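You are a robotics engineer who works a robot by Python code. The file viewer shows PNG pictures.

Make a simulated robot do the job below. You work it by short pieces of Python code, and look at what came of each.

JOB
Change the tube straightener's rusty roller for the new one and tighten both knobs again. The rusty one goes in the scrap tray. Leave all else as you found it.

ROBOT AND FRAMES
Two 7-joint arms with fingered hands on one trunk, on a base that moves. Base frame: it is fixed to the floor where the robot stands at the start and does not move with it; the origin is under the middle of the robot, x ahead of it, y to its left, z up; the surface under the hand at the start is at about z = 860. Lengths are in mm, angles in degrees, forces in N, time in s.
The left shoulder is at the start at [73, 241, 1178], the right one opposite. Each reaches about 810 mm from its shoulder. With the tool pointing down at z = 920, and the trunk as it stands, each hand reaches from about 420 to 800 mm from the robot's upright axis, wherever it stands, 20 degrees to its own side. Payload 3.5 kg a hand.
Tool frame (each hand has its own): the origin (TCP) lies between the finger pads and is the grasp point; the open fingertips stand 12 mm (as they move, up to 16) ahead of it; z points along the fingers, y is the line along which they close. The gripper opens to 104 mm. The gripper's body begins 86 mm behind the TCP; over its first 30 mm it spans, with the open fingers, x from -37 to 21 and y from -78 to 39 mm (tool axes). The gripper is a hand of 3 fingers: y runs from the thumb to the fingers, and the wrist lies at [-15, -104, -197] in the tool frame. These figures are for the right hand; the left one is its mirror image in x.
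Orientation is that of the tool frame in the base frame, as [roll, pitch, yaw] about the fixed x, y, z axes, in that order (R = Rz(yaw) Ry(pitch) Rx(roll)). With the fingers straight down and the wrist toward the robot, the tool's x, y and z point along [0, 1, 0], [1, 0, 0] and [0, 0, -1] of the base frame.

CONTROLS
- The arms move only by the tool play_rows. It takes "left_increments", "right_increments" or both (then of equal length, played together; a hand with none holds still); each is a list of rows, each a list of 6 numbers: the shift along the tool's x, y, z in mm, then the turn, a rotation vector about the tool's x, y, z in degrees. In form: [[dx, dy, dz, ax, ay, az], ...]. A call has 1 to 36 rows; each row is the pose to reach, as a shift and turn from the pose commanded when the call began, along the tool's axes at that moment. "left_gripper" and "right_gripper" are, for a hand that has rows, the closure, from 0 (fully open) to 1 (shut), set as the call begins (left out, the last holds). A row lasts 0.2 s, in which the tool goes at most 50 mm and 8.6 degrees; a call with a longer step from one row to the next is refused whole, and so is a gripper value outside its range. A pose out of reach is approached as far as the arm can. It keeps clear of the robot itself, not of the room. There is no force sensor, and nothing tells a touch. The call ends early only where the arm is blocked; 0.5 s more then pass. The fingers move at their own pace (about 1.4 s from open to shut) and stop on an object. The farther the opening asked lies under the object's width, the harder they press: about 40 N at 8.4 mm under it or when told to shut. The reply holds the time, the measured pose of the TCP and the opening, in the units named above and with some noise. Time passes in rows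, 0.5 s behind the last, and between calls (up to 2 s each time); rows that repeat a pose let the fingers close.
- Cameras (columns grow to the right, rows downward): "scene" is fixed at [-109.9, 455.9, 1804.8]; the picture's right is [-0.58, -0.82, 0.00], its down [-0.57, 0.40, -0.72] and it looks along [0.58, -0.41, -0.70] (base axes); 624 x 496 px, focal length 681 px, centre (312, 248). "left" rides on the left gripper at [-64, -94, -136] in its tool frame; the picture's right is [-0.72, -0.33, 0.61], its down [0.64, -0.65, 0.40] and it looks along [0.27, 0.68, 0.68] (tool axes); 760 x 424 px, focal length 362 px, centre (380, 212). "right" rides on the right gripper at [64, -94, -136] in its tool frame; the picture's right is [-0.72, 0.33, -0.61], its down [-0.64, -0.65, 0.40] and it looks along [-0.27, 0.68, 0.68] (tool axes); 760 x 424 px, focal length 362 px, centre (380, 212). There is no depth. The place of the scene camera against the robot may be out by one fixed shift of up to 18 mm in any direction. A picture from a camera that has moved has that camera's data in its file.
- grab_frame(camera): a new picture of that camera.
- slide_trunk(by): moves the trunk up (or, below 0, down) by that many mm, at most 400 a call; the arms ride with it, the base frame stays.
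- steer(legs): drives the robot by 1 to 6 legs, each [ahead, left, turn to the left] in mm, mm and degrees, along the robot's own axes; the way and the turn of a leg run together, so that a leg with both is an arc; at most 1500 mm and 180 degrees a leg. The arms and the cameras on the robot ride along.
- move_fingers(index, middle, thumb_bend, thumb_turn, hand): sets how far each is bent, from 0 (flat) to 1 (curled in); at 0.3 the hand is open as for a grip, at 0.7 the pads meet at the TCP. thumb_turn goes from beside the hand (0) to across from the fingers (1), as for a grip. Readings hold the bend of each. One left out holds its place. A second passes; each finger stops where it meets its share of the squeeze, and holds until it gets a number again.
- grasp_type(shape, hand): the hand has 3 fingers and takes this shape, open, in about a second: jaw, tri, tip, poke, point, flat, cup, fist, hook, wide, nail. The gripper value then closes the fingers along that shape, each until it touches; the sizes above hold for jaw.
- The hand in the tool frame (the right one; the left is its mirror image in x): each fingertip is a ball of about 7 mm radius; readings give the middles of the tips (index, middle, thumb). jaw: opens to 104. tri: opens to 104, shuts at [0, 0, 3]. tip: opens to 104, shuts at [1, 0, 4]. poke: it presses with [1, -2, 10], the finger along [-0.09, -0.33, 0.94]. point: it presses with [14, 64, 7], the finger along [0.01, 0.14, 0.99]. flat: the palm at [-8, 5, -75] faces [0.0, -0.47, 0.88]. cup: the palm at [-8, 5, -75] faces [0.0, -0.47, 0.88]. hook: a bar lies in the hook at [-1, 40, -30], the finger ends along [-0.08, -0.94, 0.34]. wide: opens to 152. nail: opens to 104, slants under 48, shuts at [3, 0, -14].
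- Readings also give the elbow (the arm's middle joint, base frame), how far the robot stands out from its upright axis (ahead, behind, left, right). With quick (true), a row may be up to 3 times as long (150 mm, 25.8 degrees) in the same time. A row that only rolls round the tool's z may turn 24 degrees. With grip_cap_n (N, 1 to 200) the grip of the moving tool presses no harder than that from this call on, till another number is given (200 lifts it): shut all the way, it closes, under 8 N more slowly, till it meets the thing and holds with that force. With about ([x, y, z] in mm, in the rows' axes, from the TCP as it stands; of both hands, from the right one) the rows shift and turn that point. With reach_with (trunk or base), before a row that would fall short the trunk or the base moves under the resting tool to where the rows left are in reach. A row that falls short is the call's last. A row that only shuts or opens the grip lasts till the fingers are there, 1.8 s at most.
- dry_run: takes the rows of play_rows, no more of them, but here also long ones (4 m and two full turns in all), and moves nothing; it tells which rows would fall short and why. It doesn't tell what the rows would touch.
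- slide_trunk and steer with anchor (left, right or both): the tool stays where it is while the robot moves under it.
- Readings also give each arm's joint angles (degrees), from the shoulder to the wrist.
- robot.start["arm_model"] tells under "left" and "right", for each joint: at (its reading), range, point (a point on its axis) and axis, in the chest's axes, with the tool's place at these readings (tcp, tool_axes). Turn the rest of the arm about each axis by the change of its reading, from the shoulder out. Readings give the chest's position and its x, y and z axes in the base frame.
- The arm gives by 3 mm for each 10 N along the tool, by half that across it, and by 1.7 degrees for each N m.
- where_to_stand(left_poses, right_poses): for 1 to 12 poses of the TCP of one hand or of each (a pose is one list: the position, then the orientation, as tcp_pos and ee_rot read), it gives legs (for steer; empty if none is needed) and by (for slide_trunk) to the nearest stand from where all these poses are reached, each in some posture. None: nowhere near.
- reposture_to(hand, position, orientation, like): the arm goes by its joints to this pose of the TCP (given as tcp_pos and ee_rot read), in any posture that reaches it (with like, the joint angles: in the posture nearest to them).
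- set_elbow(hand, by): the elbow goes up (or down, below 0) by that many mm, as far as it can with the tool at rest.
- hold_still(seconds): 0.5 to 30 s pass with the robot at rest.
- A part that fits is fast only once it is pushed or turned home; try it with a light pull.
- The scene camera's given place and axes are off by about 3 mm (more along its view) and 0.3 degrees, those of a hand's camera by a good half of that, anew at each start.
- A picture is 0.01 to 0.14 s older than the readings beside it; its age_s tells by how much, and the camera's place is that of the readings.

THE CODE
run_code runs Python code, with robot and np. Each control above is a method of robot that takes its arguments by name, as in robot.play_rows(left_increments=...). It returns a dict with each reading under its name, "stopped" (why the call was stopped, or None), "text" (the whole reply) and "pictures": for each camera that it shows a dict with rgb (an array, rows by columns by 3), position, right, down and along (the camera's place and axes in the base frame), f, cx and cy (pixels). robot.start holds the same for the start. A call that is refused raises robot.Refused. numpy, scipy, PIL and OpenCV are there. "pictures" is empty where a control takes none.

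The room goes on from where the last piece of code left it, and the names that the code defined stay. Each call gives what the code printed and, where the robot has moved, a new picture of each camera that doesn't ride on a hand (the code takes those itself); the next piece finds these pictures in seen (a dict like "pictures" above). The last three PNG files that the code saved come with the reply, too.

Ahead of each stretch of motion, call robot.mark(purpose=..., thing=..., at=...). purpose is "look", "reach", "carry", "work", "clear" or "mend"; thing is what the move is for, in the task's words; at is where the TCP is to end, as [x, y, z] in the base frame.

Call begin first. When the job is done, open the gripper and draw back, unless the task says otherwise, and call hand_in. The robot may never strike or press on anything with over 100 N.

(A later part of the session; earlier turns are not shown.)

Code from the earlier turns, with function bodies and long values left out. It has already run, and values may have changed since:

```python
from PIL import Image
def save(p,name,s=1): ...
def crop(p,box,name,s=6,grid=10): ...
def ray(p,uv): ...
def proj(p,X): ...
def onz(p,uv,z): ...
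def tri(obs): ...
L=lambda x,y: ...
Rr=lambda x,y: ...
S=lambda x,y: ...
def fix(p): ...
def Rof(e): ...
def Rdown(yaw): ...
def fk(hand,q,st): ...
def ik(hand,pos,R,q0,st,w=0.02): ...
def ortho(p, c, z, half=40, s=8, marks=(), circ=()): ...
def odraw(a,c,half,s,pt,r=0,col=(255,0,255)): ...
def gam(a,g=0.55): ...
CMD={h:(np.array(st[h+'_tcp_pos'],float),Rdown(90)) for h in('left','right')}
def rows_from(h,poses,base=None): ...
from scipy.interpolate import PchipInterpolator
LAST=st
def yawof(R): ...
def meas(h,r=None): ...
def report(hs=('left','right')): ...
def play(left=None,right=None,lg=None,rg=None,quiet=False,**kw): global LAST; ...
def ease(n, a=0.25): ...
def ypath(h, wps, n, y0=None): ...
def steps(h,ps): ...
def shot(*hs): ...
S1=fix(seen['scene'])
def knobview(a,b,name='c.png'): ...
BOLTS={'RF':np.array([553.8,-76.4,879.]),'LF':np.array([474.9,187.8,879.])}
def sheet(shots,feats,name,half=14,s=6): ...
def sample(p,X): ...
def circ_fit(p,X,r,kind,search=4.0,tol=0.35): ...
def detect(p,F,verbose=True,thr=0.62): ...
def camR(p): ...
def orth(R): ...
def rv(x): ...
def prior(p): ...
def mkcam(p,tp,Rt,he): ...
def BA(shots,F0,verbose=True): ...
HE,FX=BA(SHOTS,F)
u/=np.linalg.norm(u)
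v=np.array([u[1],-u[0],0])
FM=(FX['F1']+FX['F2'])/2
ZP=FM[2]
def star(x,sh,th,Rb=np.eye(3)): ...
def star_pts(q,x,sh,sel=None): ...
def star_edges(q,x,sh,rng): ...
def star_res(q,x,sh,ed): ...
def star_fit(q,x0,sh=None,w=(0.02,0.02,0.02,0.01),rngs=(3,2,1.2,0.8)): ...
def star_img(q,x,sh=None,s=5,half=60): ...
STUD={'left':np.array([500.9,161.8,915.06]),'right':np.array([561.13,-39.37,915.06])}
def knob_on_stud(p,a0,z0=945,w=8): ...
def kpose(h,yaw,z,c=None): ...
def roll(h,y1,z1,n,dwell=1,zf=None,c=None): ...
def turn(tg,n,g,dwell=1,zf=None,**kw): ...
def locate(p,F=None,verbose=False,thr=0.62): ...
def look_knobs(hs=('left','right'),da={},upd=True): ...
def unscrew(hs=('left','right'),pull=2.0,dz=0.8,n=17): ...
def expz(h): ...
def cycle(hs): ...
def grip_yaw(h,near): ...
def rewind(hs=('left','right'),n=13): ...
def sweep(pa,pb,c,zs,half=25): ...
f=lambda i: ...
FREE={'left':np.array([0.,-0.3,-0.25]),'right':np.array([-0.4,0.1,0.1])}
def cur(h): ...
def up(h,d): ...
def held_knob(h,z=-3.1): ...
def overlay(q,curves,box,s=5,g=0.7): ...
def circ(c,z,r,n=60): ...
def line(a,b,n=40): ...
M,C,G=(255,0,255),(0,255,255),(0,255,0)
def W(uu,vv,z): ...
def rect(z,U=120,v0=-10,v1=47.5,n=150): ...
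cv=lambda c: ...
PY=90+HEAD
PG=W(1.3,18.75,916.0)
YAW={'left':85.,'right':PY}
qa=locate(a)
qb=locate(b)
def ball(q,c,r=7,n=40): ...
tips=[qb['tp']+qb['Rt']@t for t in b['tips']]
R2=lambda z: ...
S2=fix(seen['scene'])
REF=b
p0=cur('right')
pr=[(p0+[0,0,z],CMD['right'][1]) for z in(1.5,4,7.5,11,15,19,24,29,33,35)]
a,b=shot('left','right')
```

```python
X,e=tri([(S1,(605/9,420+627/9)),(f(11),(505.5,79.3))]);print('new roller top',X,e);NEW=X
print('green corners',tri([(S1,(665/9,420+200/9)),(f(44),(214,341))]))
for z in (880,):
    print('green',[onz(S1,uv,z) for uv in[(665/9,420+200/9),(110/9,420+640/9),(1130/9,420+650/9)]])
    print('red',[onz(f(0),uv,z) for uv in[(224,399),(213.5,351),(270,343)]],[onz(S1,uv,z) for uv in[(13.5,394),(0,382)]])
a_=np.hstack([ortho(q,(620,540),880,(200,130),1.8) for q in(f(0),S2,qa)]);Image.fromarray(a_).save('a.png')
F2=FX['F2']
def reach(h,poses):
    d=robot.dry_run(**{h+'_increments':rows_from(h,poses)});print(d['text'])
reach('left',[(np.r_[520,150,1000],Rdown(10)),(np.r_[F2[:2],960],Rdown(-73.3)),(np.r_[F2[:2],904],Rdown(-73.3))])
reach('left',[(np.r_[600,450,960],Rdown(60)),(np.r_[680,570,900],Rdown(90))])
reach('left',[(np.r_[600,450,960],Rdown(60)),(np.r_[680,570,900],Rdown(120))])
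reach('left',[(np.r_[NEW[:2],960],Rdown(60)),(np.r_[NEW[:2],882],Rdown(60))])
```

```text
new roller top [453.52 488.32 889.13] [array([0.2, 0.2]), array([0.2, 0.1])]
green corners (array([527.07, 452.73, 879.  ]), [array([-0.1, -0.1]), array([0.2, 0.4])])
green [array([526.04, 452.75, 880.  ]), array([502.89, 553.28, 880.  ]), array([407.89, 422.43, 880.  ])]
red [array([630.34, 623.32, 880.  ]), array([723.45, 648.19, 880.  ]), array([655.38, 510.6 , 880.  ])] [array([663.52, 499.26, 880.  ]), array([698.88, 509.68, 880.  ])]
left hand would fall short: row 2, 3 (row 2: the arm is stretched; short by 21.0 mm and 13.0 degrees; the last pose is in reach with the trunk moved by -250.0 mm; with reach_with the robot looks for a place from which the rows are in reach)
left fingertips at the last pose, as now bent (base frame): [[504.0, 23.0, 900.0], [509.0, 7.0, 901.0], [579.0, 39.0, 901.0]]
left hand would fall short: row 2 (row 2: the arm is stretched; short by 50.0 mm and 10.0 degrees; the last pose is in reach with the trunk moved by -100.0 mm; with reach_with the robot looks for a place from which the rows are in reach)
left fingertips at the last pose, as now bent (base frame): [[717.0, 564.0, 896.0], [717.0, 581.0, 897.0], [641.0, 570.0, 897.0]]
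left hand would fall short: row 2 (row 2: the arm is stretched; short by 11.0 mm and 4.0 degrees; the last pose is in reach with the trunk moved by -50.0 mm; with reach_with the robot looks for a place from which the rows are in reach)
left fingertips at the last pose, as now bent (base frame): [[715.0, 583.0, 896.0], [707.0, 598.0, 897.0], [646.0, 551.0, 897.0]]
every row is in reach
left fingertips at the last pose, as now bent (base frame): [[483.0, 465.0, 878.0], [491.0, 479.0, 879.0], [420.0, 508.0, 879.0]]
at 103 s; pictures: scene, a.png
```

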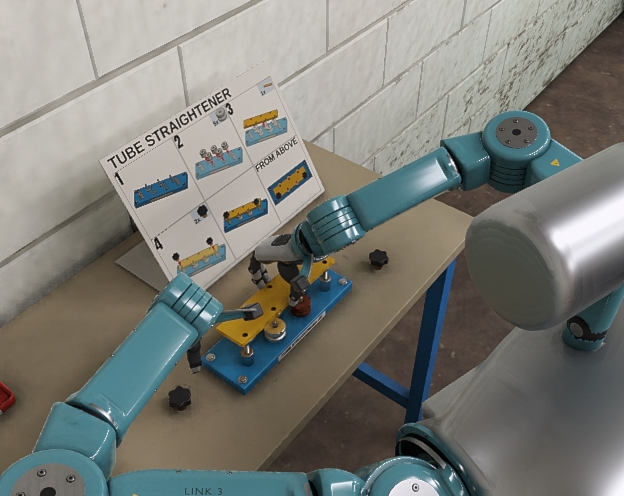

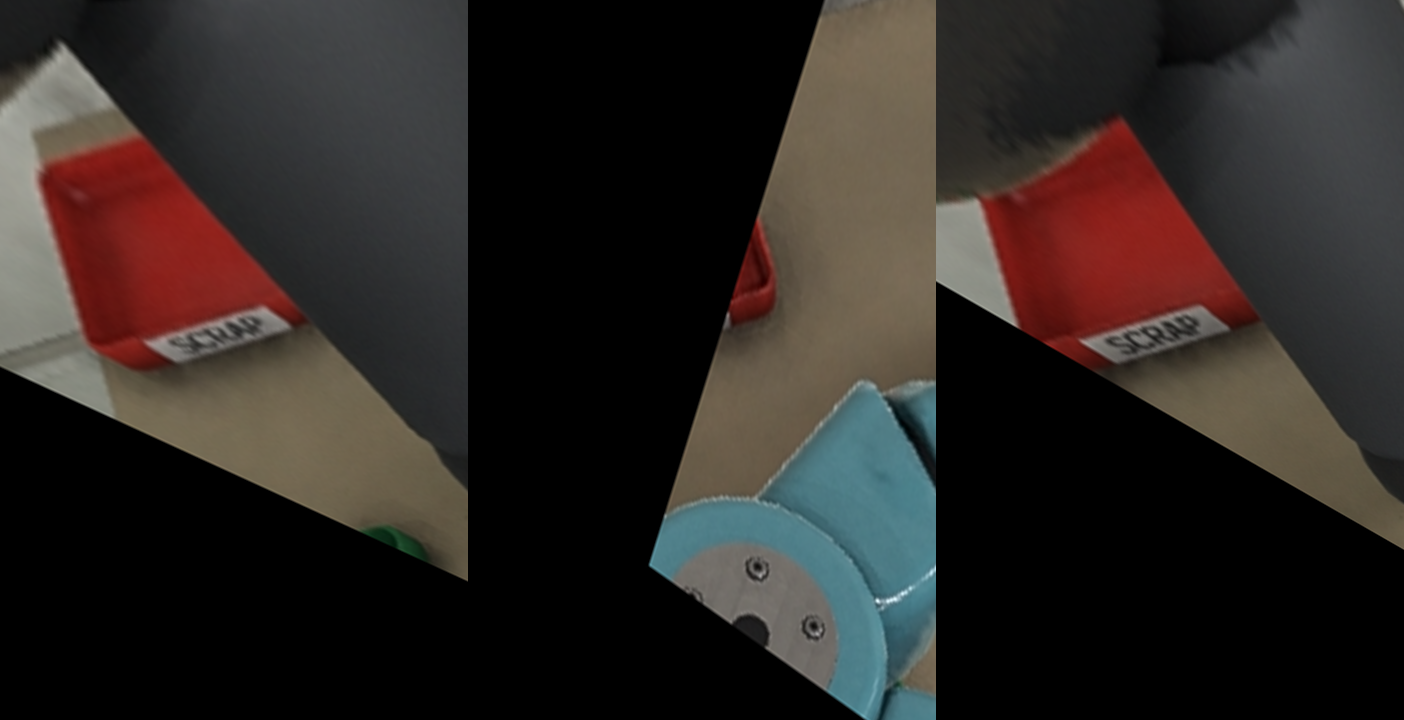

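```python
HOLD=W(-285,5,985)
RY=8.0
wr=[(W(-60,18,975),PY,0.25),(HOLD,PY,0.8),(HOLD+[0,0,1e-3],PY,1)]
RG=np.r_[F2[:2],0]-Rdown(RY)@np.array([1.3,0,0])
wl=[(np.r_[505,215,1003],68,0.3),(np.r_[535,70,985],22,0.72),(np.r_[RG[:2],950],RY,1)]
pr=ypath('right',wr,18);pl=ypath('left',wl,18)
print(steps('left',pl),steps('right',pr))
for (p,_),(q,_) in zip(pl,pr):print(np.round([(p-FM)@u,p[2],(q-FM)@u+122,q[2]]))
d=robot.dry_run(left_increments=rows_from('left',pl),right_increments=rows_from('right',pr));print(d['text'])
def Rtilt(yaw,t): return Rdown(yaw)@rv([-t,0,0])
print(Rtilt(120,10)[:,2])
for t in (5,8,11):reach('left',[(np.r_[600,450,960],Rdown(100)),(np.r_[695,553,960],Rtilt(120,t)),(np.r_[695,553,888],Rtilt(120,t))])
```

```text
(np.float64(28.82862748624562), np.float64(8.775358813576263)) (np.float64(38.0753029029634), np.float64(0.0))
[ 203. 1000.  120.  953.]
[ 200. 1001.  114.  957.]
[ 194. 1002.  103.  962.]
[ 184. 1003.   88.  969.]
[ 171. 1003.   69.  974.]
[ 156. 1003.   47.  976.]
[ 137. 1002.   16.  979.]
[ 112. 1001.  -20.  980.]
[ 84. 998. -58. 982.]
[ 55. 994. -95. 983.]
[  30.  990. -126.  984.]
[  10.  986. -150.  985.]
[  -4.  980. -162.  985.]
[ -16.  973. -163.  985.]
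[ -25.  964. -163.  985.]
[ -31.  957. -163.  985.]
[ -34.  952. -163.  985.]
[ -35.  950. -163.  985.]
every row is in reach
left fingertips at the last pose, as now bent (base frame): [[539.0, -10.0, 946.0], [556.0, -8.0, 947.0], [535.0, 66.0, 947.0]]
right fingertips at the last pose, as now bent (base frame): [[647.0, -195.0, 981.0], [653.0, -211.0, 981.0], [587.0, -219.0, 982.0]]
[ 0.15  0.09 -0.98]
every row is in reach
left fingertips at the last pose, as now bent (base frame): [[730.0, 567.0, 887.0], [722.0, 581.0, 888.0], [662.0, 534.0, 881.0]]
every row is in reach
left fingertips at the last pose, as now bent (base frame): [[730.0, 567.0, 889.0], [722.0, 581.0, 890.0], [662.0, 534.0, 879.0]]
every row is in reach
left fingertips at the last pose, as now bent (base frame): [[730.0, 566.0, 891.0], [722.0, 581.0, 892.0], [662.0, 534.0, 877.0]]
at 103 s; pictures: scene
```

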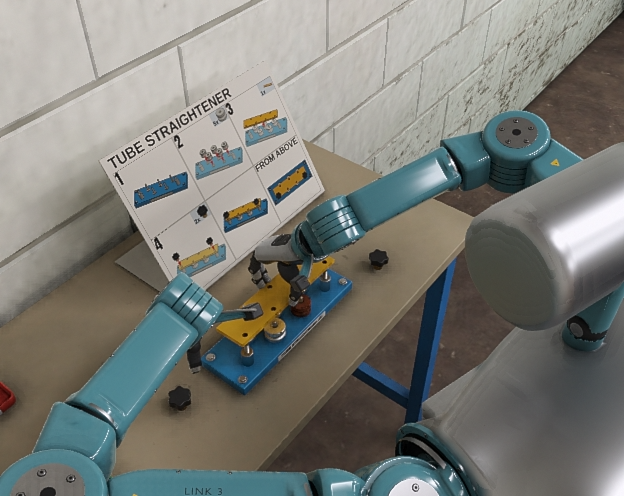

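```python
pr=ypath('right',wr,20);pl=ypath('left',wl,20)
robot.mark(purpose='reach',thing='rusty roller (top plate held aside)',at=[float(RG[0]),float(RG[1]),905])
play(pl,pr,lg=0.52);YAW['left']=RY
a,b=shot('left','right');save(a,'a.png',2);save(b,'b.png',1.5)
BF={k:FX[k] for k in BOLTS}
qa=locate(a,BF)
```

```text
t 107.2 stopped None chest [53.4, 0.7, 1179.6]
  left pos [539.9  26.3 949.1] rot [179.9, 0.2, 8.1] err [ 0.17 -1.17 -0.9 ] [-0.13  0.18  0.1 ] w 49.0 tips [[-6.1, 31.4, 4.2], [11.0, 32.5, 3.7], [-0.7, -32.6, 3.2]] q [101.  25. -99.  81. 114. -50. -36.]
  right pos [ 617.6 -210.4  983.9] rot [-179.9, 0.1, 106.8] err [-0.01 -0.09 -1.1 ] [-0.12  0.07  0.12] w 44.7 tips [[6.3, 31.7, 3.3], [-10.5, 33.0, 3.3], [-0.7, -31.4, 3.1]] q [ 112.   44. -108.   91.   78.  -50.   38.]
53 left ['RF'] res 0.2 tcp [540.38  26.42 949.15] vs cmd [ 0.65 -1.05 -0.85] rot err [-0.22  0.12  0.06]
at 107 s; pictures: scene, a.png, b.png
```

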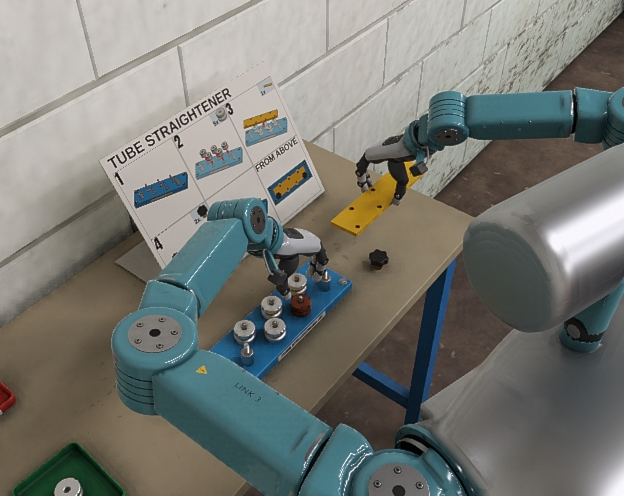

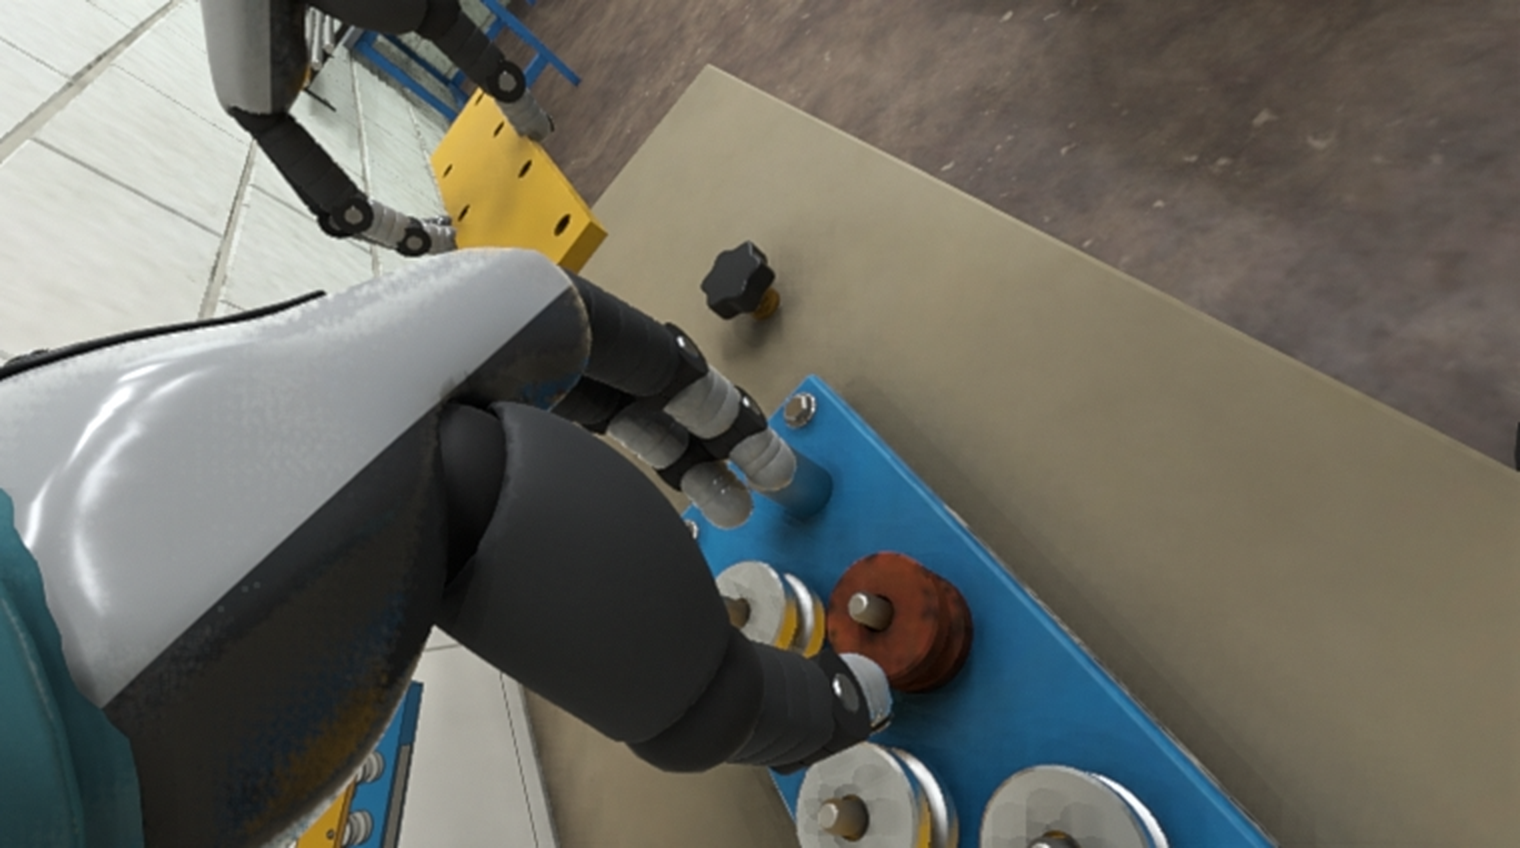

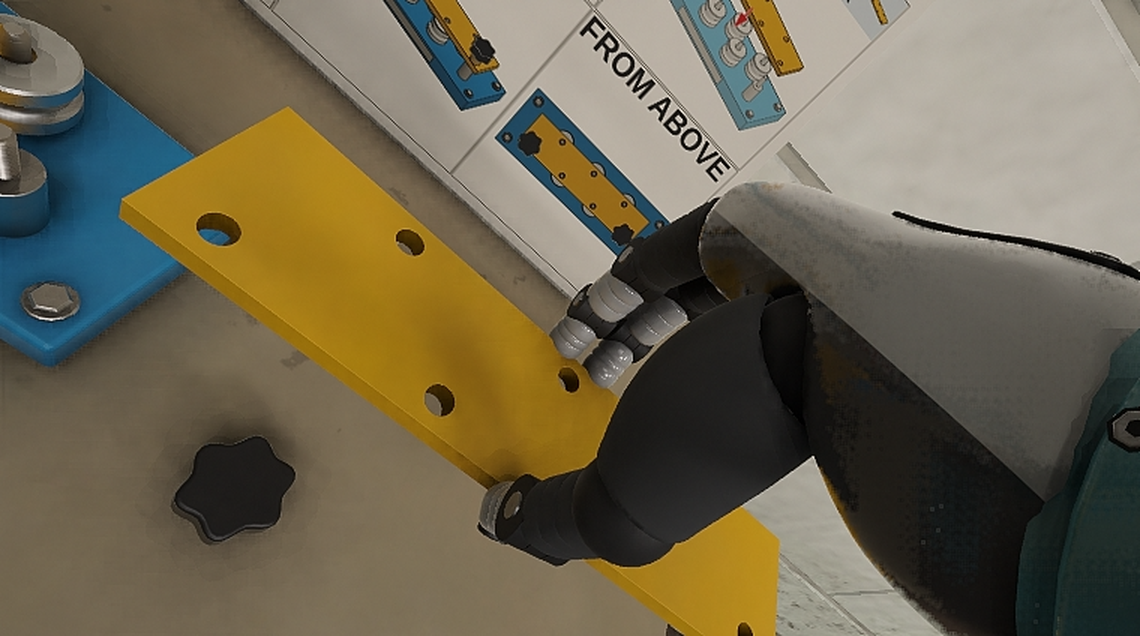

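```python
qb=locate(b,BF)
prof=lambda c,zt=905.5,r=18:[(circ(c,zt,r-1),M),(circ(c,zt-6,r),G),(circ(c,zt-16,r),C),(circ(c,zt-22,r),(255,255,0)),(circ(c,916.5,2.3,20),M)]
Image.fromarray(overlay(qb,prof(FX['B3'])+[(circ(STUD['right'],907,10),C)],(0,0,110,170),7)).save('a.png')
Image.fromarray(overlay(qa,prof(FX['F2'])+prof(FX['B2'])+prof(FX['B3'])+prof(FX['F1']),(350,260,590,424),6)).save('b.png')
```

```text
54 right ['RF'] res 0.2 tcp [ 617.9  -209.9   984.65] vs cmd [ 0.29  0.41 -0.35] rot err [-0.07  0.05  0.07]
at 107 s; pictures: a.png, b.png
```

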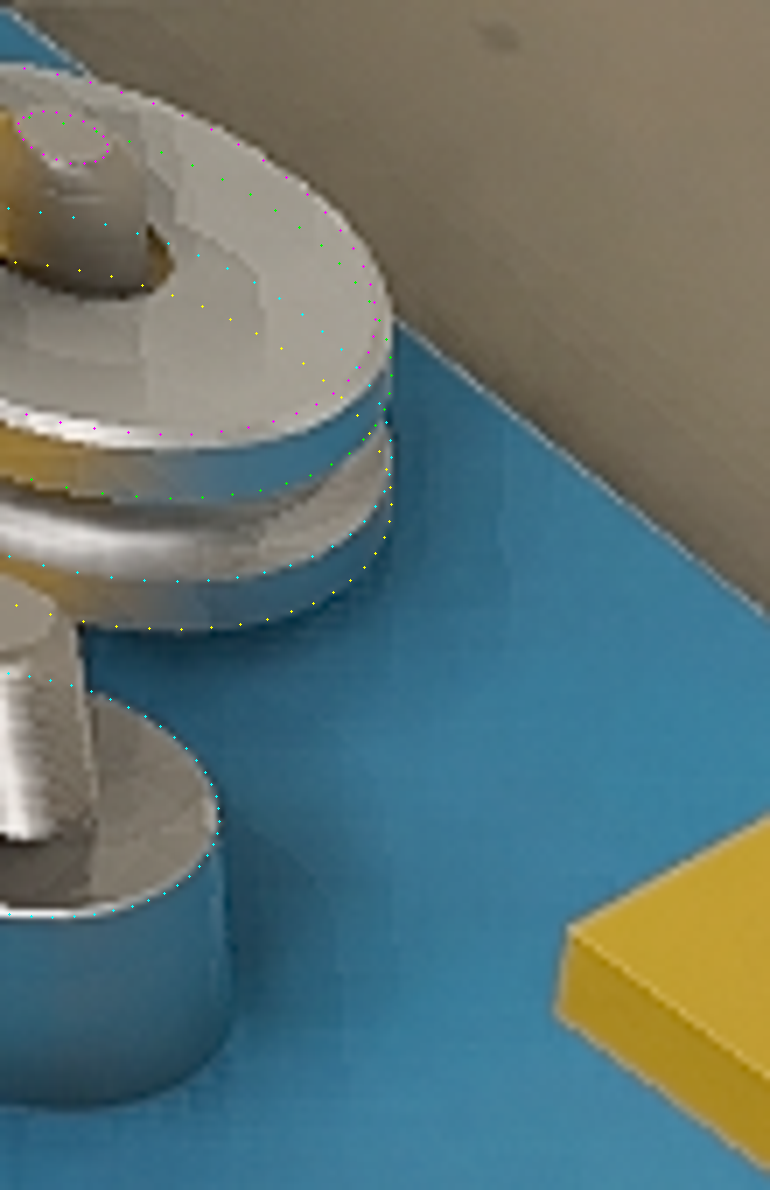

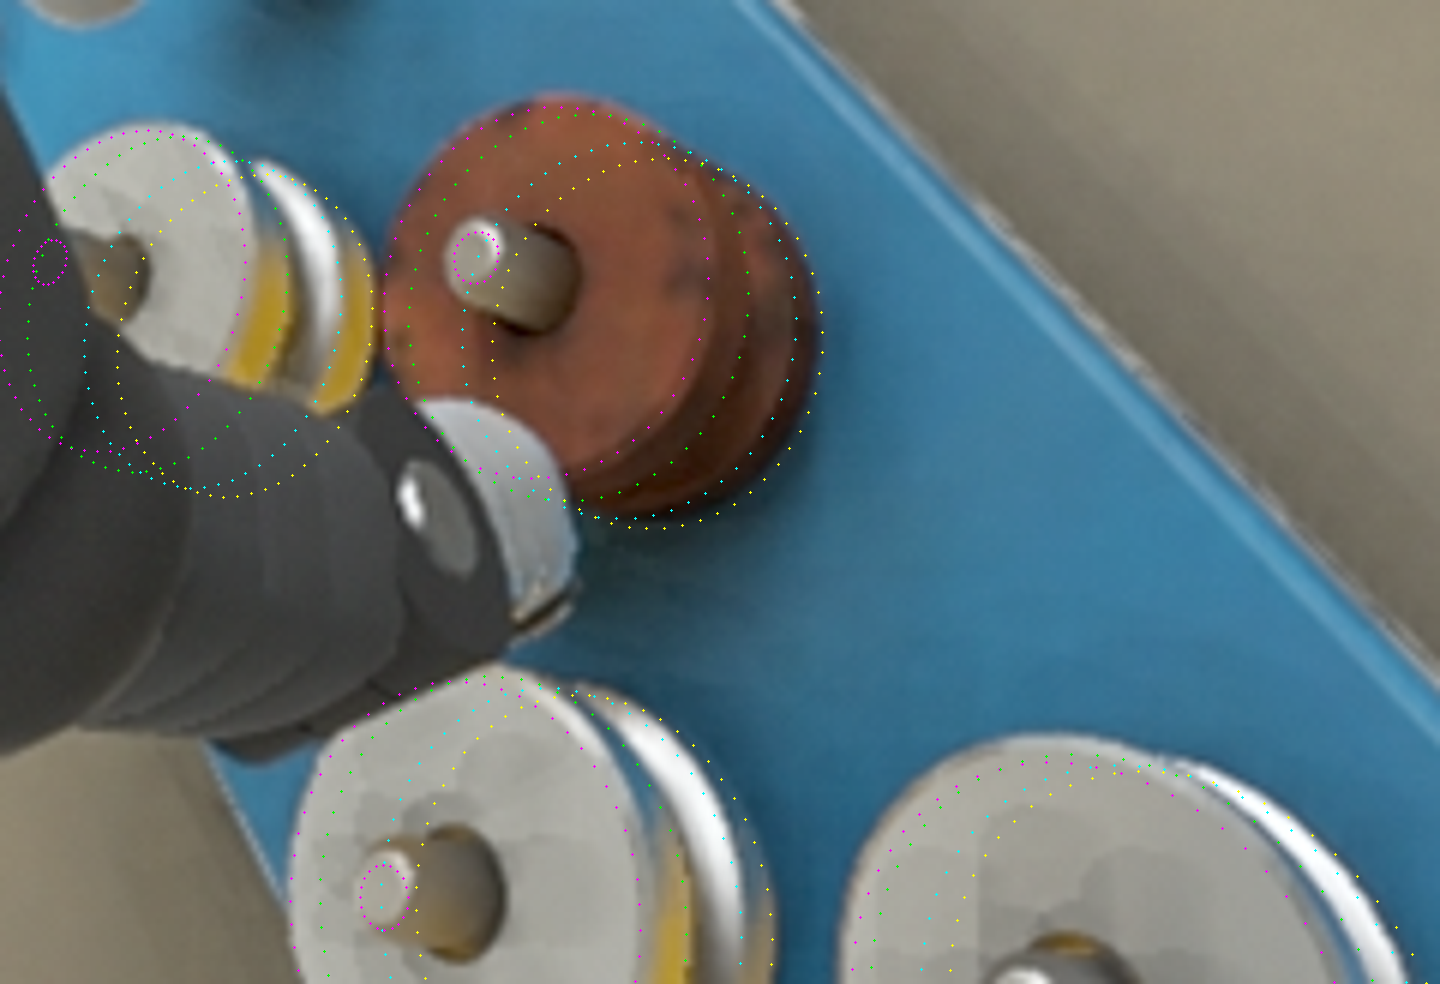

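```python
def toolx(q,uv,x):
    o,d=ray(q,uv);o=q['Rt'].T@(o-q['tp']);d=q['Rt'].T@d;return o+d*(x-o[0])/d[0]
for n,uv,x in[('PIP',(343,171.5),-14.5),('DIP',(374.5,202.5),-13.5),('IP',(422.5,345),-9.5)]:print(n,toolx(qa,uv,x))
Rt=Rdown(RY)
for n,c in [('stud',STUD['right']),('B3',FX['B3']),('B2',FX['B2']),('F1',FX['F1'])]:print(n,(Rt.T@(c-RG))[:2])
```

```text
PIP [-14.5   49.13 -31.66]
DIP [-13.5   40.38  -9.8 ]
IP [ -9.5  -41.28 -18.95]
stud [11.89 69.17]
B3 [43.75 28.88]
B2 [ 33.13 -40.28]
F1 [ -9.16 -69.34]
at 107 s; pictures: none, as the robot has not moved
```

```python
FREE['left']=np.array([0.4,-0.7,-0.7])
robot.mark(purpose='reach',thing='rusty roller',at=[float(RG[0]),float(RG[1]),898])
play(ypath('left',[(np.r_[RG[:2],898.2]-FREE['left'],RY)],8))
a0=shot('left');qa0=locate(a0,BF)
play(lg=0.8)
a=shot('left');qa=locate(a,BF)
Image.fromarray(np.hstack([overlay(q,prof(FX['F2']),(300,170,500,370),4) for q in(qa0,qa)])).save('a.png');save(a,'b.png',1.5)
```

```text
t 109.2 stopped None chest [53.4, 0.2, 1181.6]
  left pos [540.2  27.7 897.5] rot [179.9, 0.1, 8.2] err [ 0.87 -0.47 -1.4 ] [-0.11  0.08  0.2 ] w 49.0 tips [[-6.1, 31.4, 4.2], [11.0, 32.5, 3.7], [-0.7, -32.6, 3.2]] q [  95.   24. -101.   78.  112.  -46.  -39.]
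55 left [] res None tcp [540.56  27.96 897.89] vs cmd [ 1.23 -0.21 -1.01] rot err [-0.14  0.03  0.14]
t 110.5 stopped None chest [53.4, 0.4, 1181.6]
  left pos [539.5  27.3 899. ] rot [179.9, 0.1, 8.2] err [ 0.17 -0.87  0.1 ] [-0.11  0.08  0.2 ] w 24.0 tips [[-8.9, 19.8, 4.0], [9.2, 19.8, 2.8], [0.7, -20.9, 3.9]] q [  95.   24. -101.   78.  112.  -46.  -39.]
56 left [] res None tcp [540.53  28.13 898.57] vs cmd [ 1.2  -0.04 -0.33] rot err [-0.17  0.03  0.14]
at 110 s; pictures: scene, a.png, b.png
```

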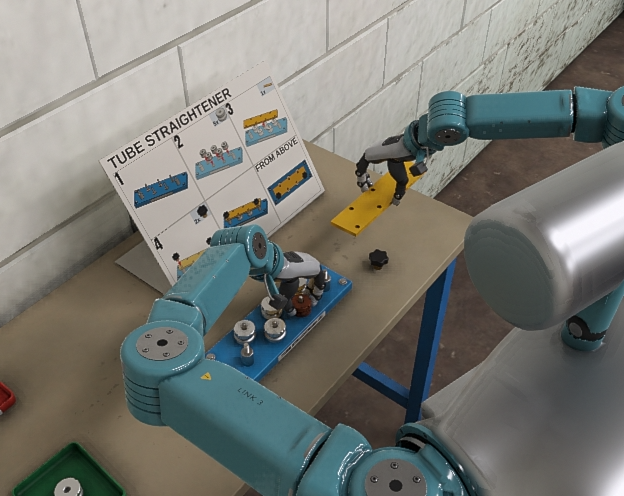

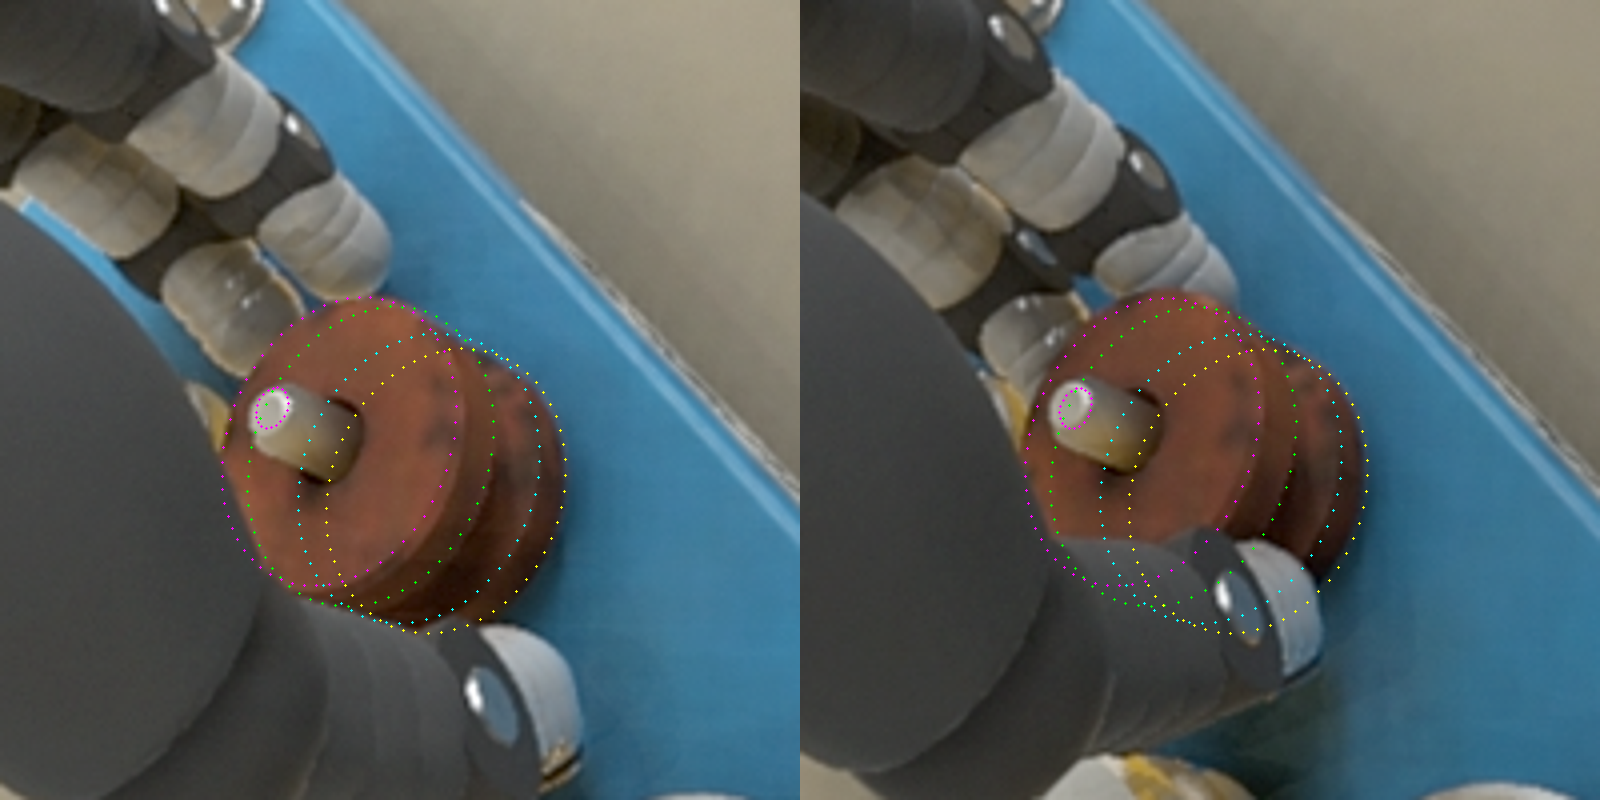

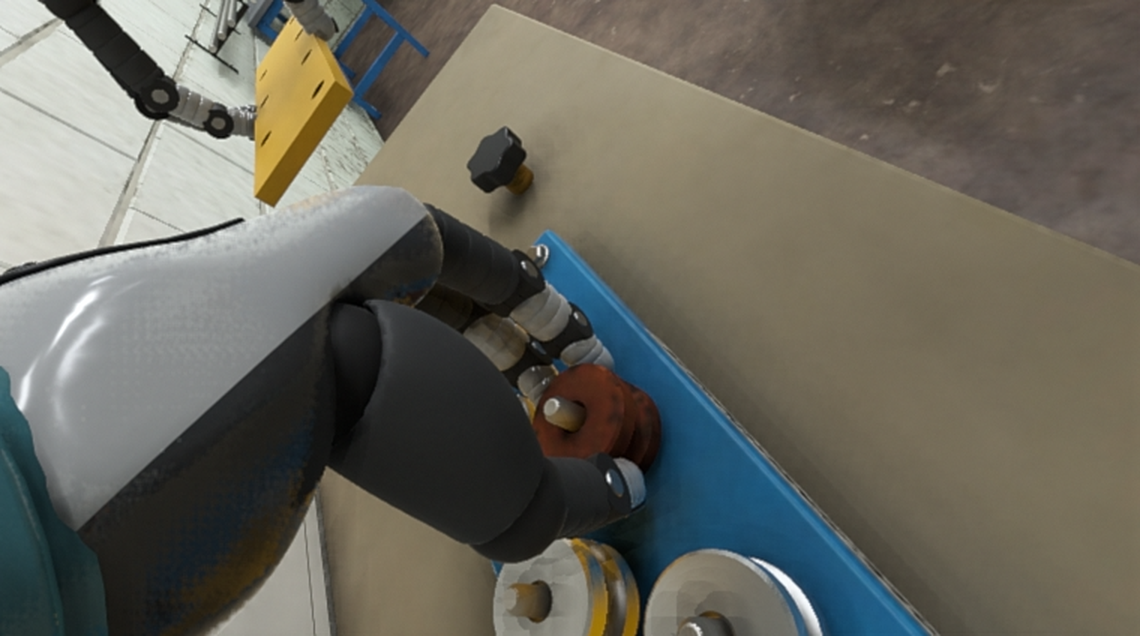

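```python
ROLL_CMD=(cur('left'),CMD['left'][1].copy());RREF=a
robot.mark(purpose='carry',thing='rusty roller (to the scrap tray)',at=[695,560,882])
p0=cur('left')
play([(p0+[0,0,z],CMD['left'][1]) for z in(2,6,10,13)])
a=shot('left');qa=locate(a,BF)
Image.fromarray(np.hstack([overlay(q,[],(300,170,500,370),4) for q in(RREF['fit'],qa)])).save('a.png')
```

```text
t 111.6 stopped None chest [53.5, 0.3, 1181.6]
  left pos [540.3  29.4 911.5] rot [179.9, 0.0, 8.0] err [ 0.97  1.23 -0.4 ] [-0.1  -0.01  0.  ] w 26.2 tips [[-4.8, 21.0, 4.2], [11.7, 20.2, 3.1], [0.3, -21.3, 2.8]] q [  96.   25. -100.   79.  112.  -47.  -38.]
57 left ['RF'] res 0.7 tcp [539.82  28.78 911.31] vs cmd [ 0.49  0.6  -0.59] rot err [-0.15 -0.06 -0.05]
at 112 s; pictures: scene, a.png
```

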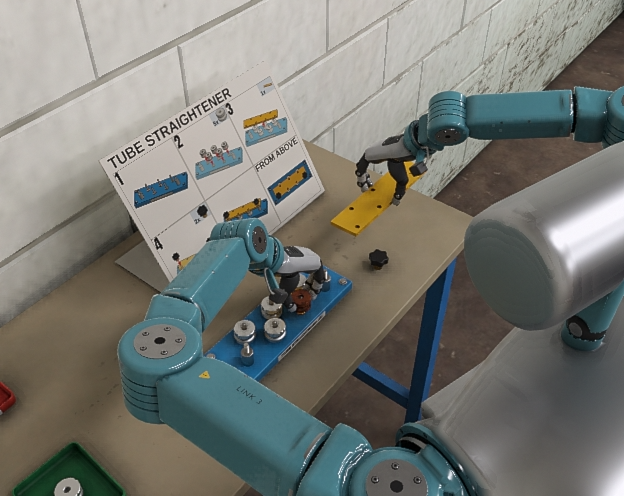

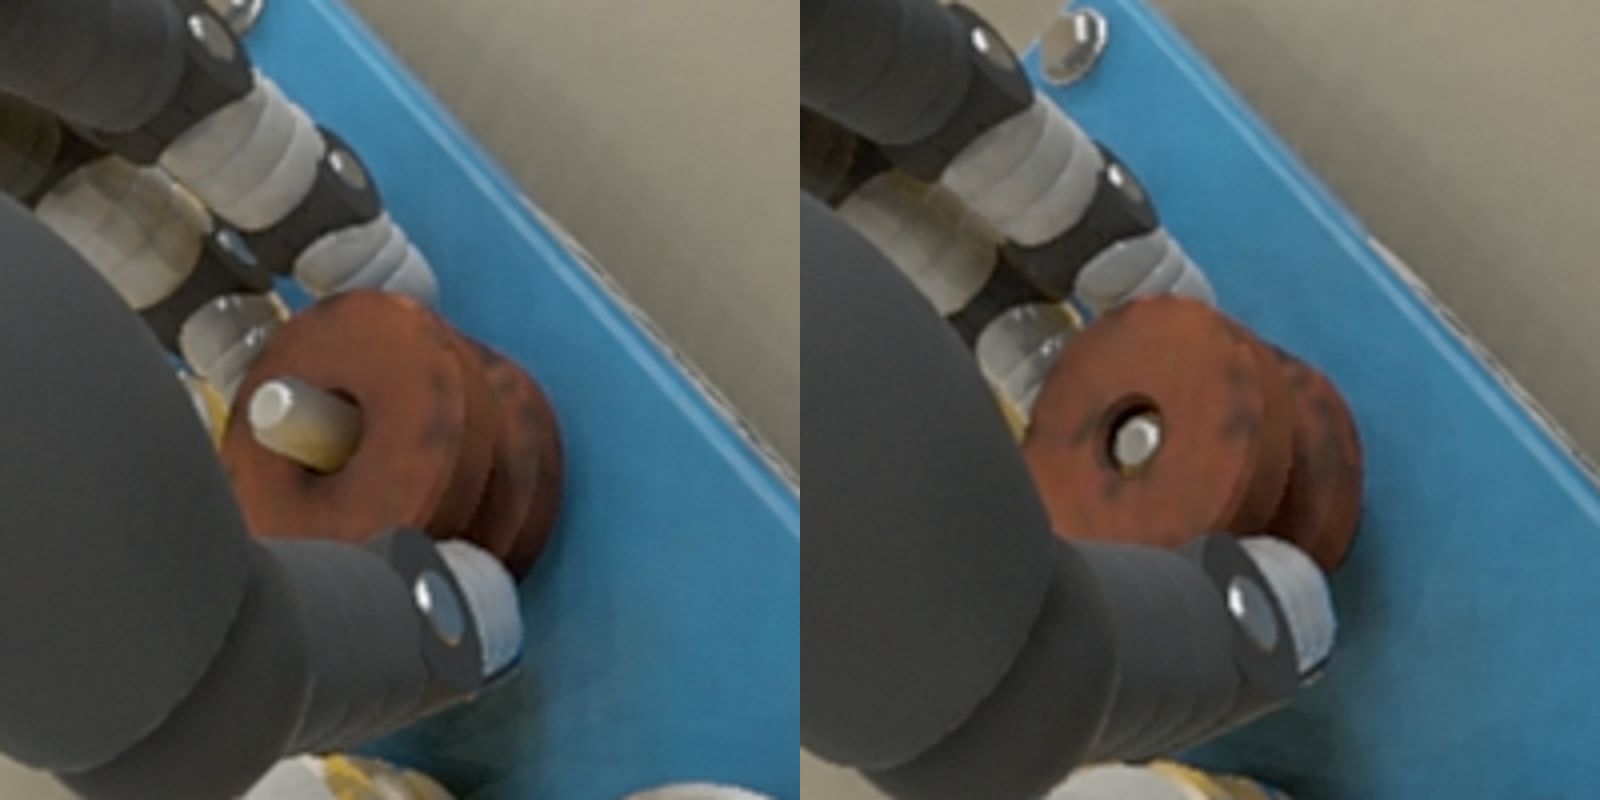

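```python
def tpath(h,wps,n,y0,t0=0):
    K=np.array([np.r_[CMD[h][0],y0,t0]]+[np.r_[w[0],w[1],w[2]] for w in wps]);s=np.r_[0,[w[3] for w in wps]]
    V=PchipInterpolator(s,K)(ease(n,0.15))
    return [(x[:3],Rtilt(x[3],x[4])) for x in V]
SC=np.array([695.,559])
wl=[(np.r_[cur('left')[:2],945],RY,0,0.12),(np.r_[541,45,975],RY+8,0,0.22),(np.r_[570,270,1000],62,1,0.52),(np.r_[680,525,970],112,5,0.85),(np.r_[SC,935],120,5,1)]
pl=tpath('left',wl,27,RY);print(steps('left',pl));print(np.array([p for p,R in pl]).round())
d=robot.dry_run(left_increments=rows_from('left',pl+[(np.r_[SC,878],Rtilt(120,5))]));print(d['text'])
if d['text'].startswith('every row'):
    play(pl);YAW['left']=120.
    a=shot('left');qa=locate(a,{});save(a,'a.png',2)
    Image.fromarray(ortho(qa,(693,575),879,(100,100),4)).save('b.png')
```

```text
(np.float64(41.965639290830936), np.float64(7.4429784990600645))
[[ 539.   28.  915.]
 [ 539.   28.  920.]
 [ 539.   28.  929.]
 [ 539.   28.  940.]
 [ 539.   30.  953.]
 [ 540.   37.  967.]
 [ 541.   47.  976.]
 [ 543.   65.  982.]
 [ 546.   92.  987.]
 [ 549.  125.  991.]
 [ 554.  162.  995.]
 [ 559.  200.  998.]
 [ 564.  238.  999.]
 [ 570.  272. 1000.]
 [ 580.  306.  999.]
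 [ 593.  343.  997.]
 [ 610.  382.  994.]
 [ 627.  420.  990.]
 [ 645.  455.  986.]
 [ 661.  486.  980.]
 [ 673.  511.  975.]
 [ 681.  527.  969.]
 [ 687.  540.  961.]
 [ 691.  550.  951.]
 [ 694.  556.  943.]
 [ 695.  558.  938.]
 [ 695.  559.  935.]]
left hand would fall short: row 28 (row 28: the arm is stretched; short by 24.0 mm and 0.0 degrees; the last pose is in reach with the trunk moved by -150.0 mm; with reach_with the robot looks for a place from which the rows are in reach)
left fingertips at the last pose, as now bent (base frame): [[716.0, 565.0, 876.0], [707.0, 580.0, 877.0], [677.0, 549.0, 873.0]]
at 112 s; pictures: scene
```

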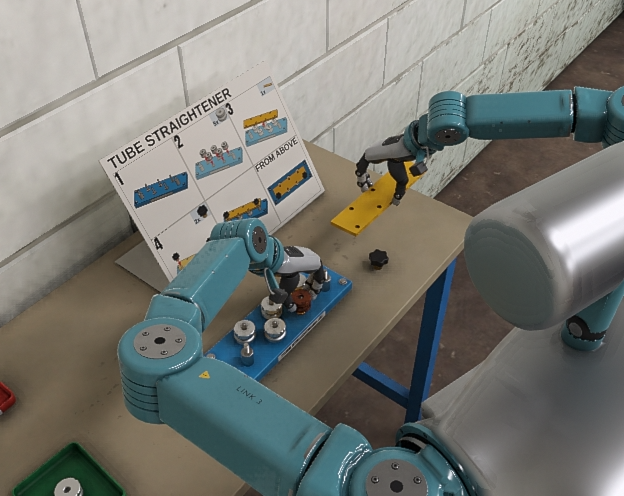

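```python
for SCx,yw,t in [((695,559),120,7),((695,559),120,9),((695,559),120,12),((695,559),128,7),((698,548),120,5),((698,548),120,7),((698,548),128,7)]:
    SC=np.array(SCx,float)
    wl=[(np.r_[cur('left')[:2],945],RY,0,0.12),(np.r_[541,45,975],RY+8,0,0.22),(np.r_[570,270,1000],62,1,0.52),(np.r_[680,520,970],yw-8,t,0.85),(np.r_[SC,935],yw,t,1)]
    pl=tpath('left',wl,27,RY)
    d=robot.dry_run(left_increments=rows_from('left',pl+[(np.r_[SC,z],Rtilt(yw,t)) for z in(920,905,895,888,883,878,874)]));print(SCx,yw,t,d['text'].split('\n')[0][:150])
```

```text
(695, 559) 120 7 every row is in reach
(695, 559) 120 9 every row is in reach
(695, 559) 120 12 every row is in reach
(695, 559) 128 7 every row is in reach
(698, 548) 120 5 left hand would fall short: row 32, 33, 34 (row 32: the arm is stretched; short by 4.0 mm and 0.0 degrees; the last pose is in reach with the trunk mo
(698, 548) 120 7 every row is in reach
(698, 548) 128 7 every row is in reach
at 112 s; pictures: scene
```

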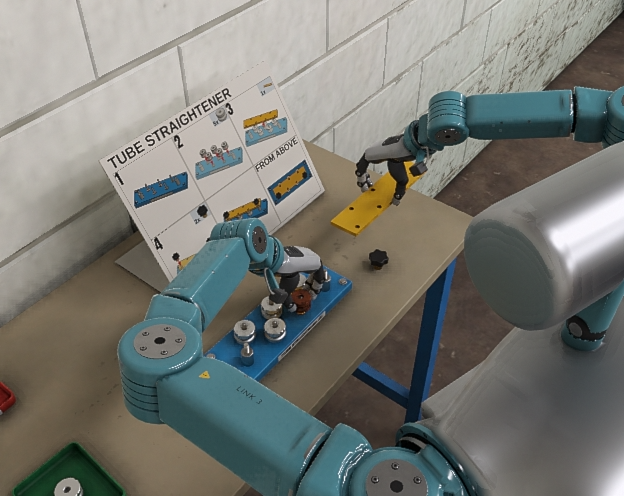

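```python
SC=np.array([695.,559]);TL=9
wl=[(np.r_[cur('left')[:2],945],RY,0,0.12),(np.r_[541,45,975],RY+8,0,0.22),(np.r_[570,270,1000],62,2,0.52),(np.r_[680,525,970],112,TL,0.85),(np.r_[SC,935],120,TL,1)]
pl=tpath('left',wl,27,RY);print(steps('left',pl))
play(pl);YAW['left']=120.
a=shot('left');qa=locate(a,{});save(a,'a.png',2)
o=ortho(qa,(693,575),879,(100,100),4);odraw(o,(693,575),100,4,SC,18);Image.fromarray(o).save('b.png')
```

```text
(np.float64(41.965639290830936), np.float64(7.504697690997499))
t 117.5 stopped None chest [53.2, -0.1, 1181.7]
  left pos [695.9 558.4 934.3] rot [171.0, 0.0, 119.8] err [ 0.9 -0.6 -0.7] [ 0.  -0.  -0.2] w 25.8 tips [[-4.8, 21.0, 4.2], [10.7, 20.0, 3.2], [0.3, -21.3, 2.8]] q [  98.   44. -113.   36.   84.  -35.   35.]
58 left [] res None tcp [695.96 559.02 934.44] vs cmd [ 0.96  0.02 -0.56] rot err [ 0.05 -0.01 -0.23]
at 117 s; pictures: scene, a.png, b.png
```

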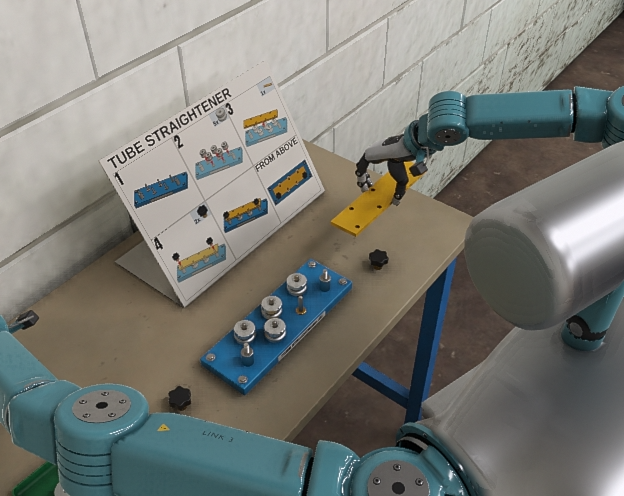

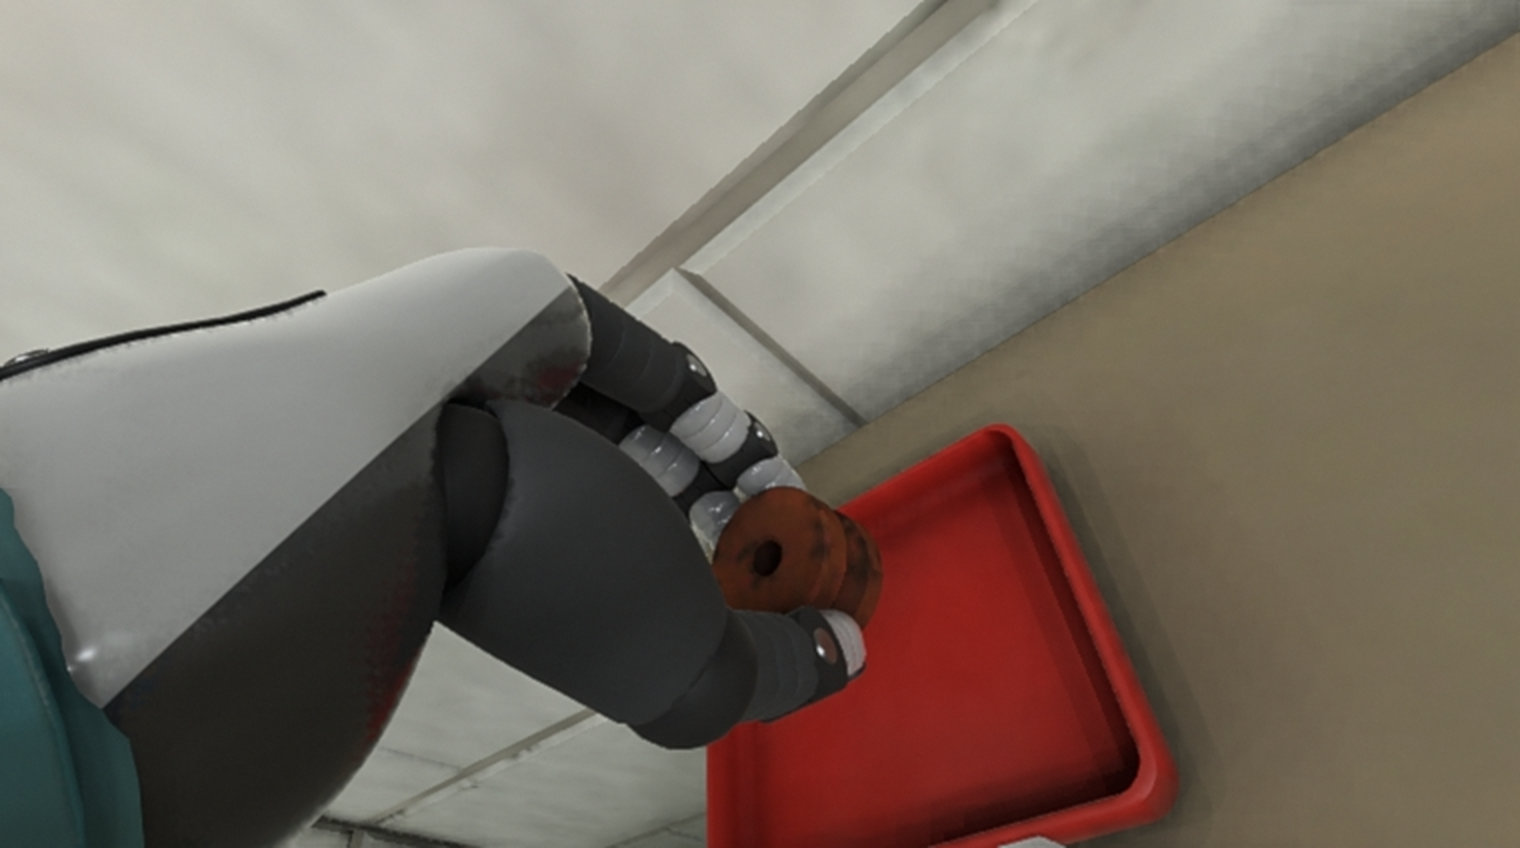

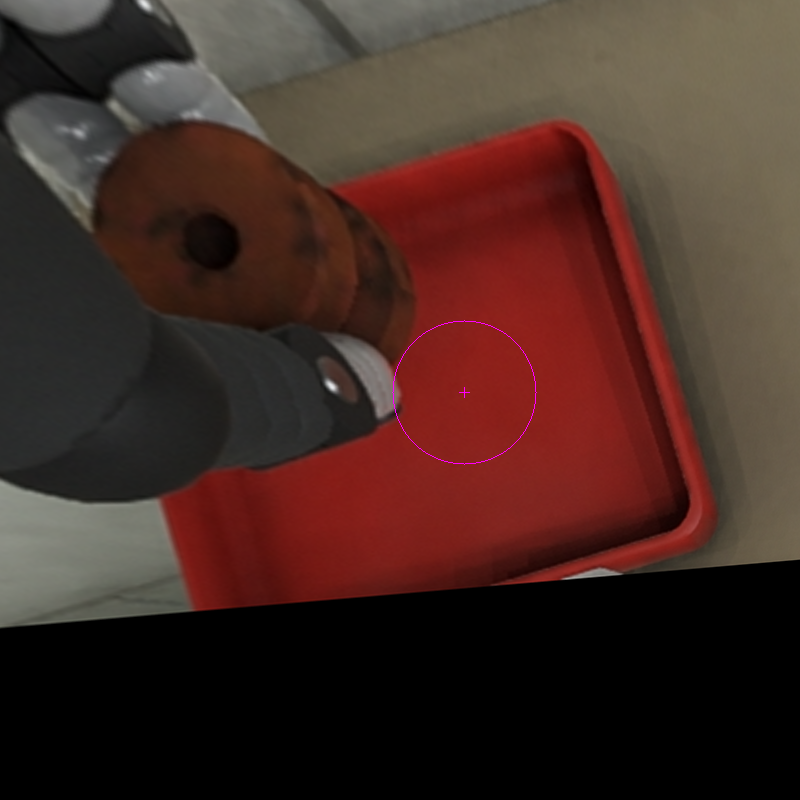

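```python
SC2=SC+3*v[:2]
pl=tpath('left',[(np.r_[SC2,900],120,TL,0.55),(np.r_[SC2,882.5],120,TL,1)],8,120,TL)
d=robot.dry_run(left_increments=rows_from('left',pl));print(d['text'])
if d['text'].startswith('every row'):
    play(pl)
    a=shot('left');qa=locate(a,{});save(a,'a.png',2)
```

```text
every row is in reach
left fingertips at the last pose, as now bent (base frame): [[719.0, 566.0, 882.0], [710.0, 580.0, 881.0], [681.0, 550.0, 876.0]]
t 119.5 stopped None chest [52.6, 0.7, 1180.5]
  left pos [698.1 560.2 882.5] rot [171.0, 0.0, 119.8] err [0.23 0.34 0.  ] [ 0.  -0.  -0.2] w 25.8 tips [[-4.8, 21.0, 4.2], [10.7, 20.0, 3.2], [0.3, -21.3, 2.8]] q [  90.   38. -111.   25.   91.  -30.   28.]
59 left [] res None tcp [698.28 560.14 882.05] vs cmd [ 0.41  0.28 -0.45] rot err [ 0.02  0.01 -0.22]
at 119 s; pictures: scene, a.png
```

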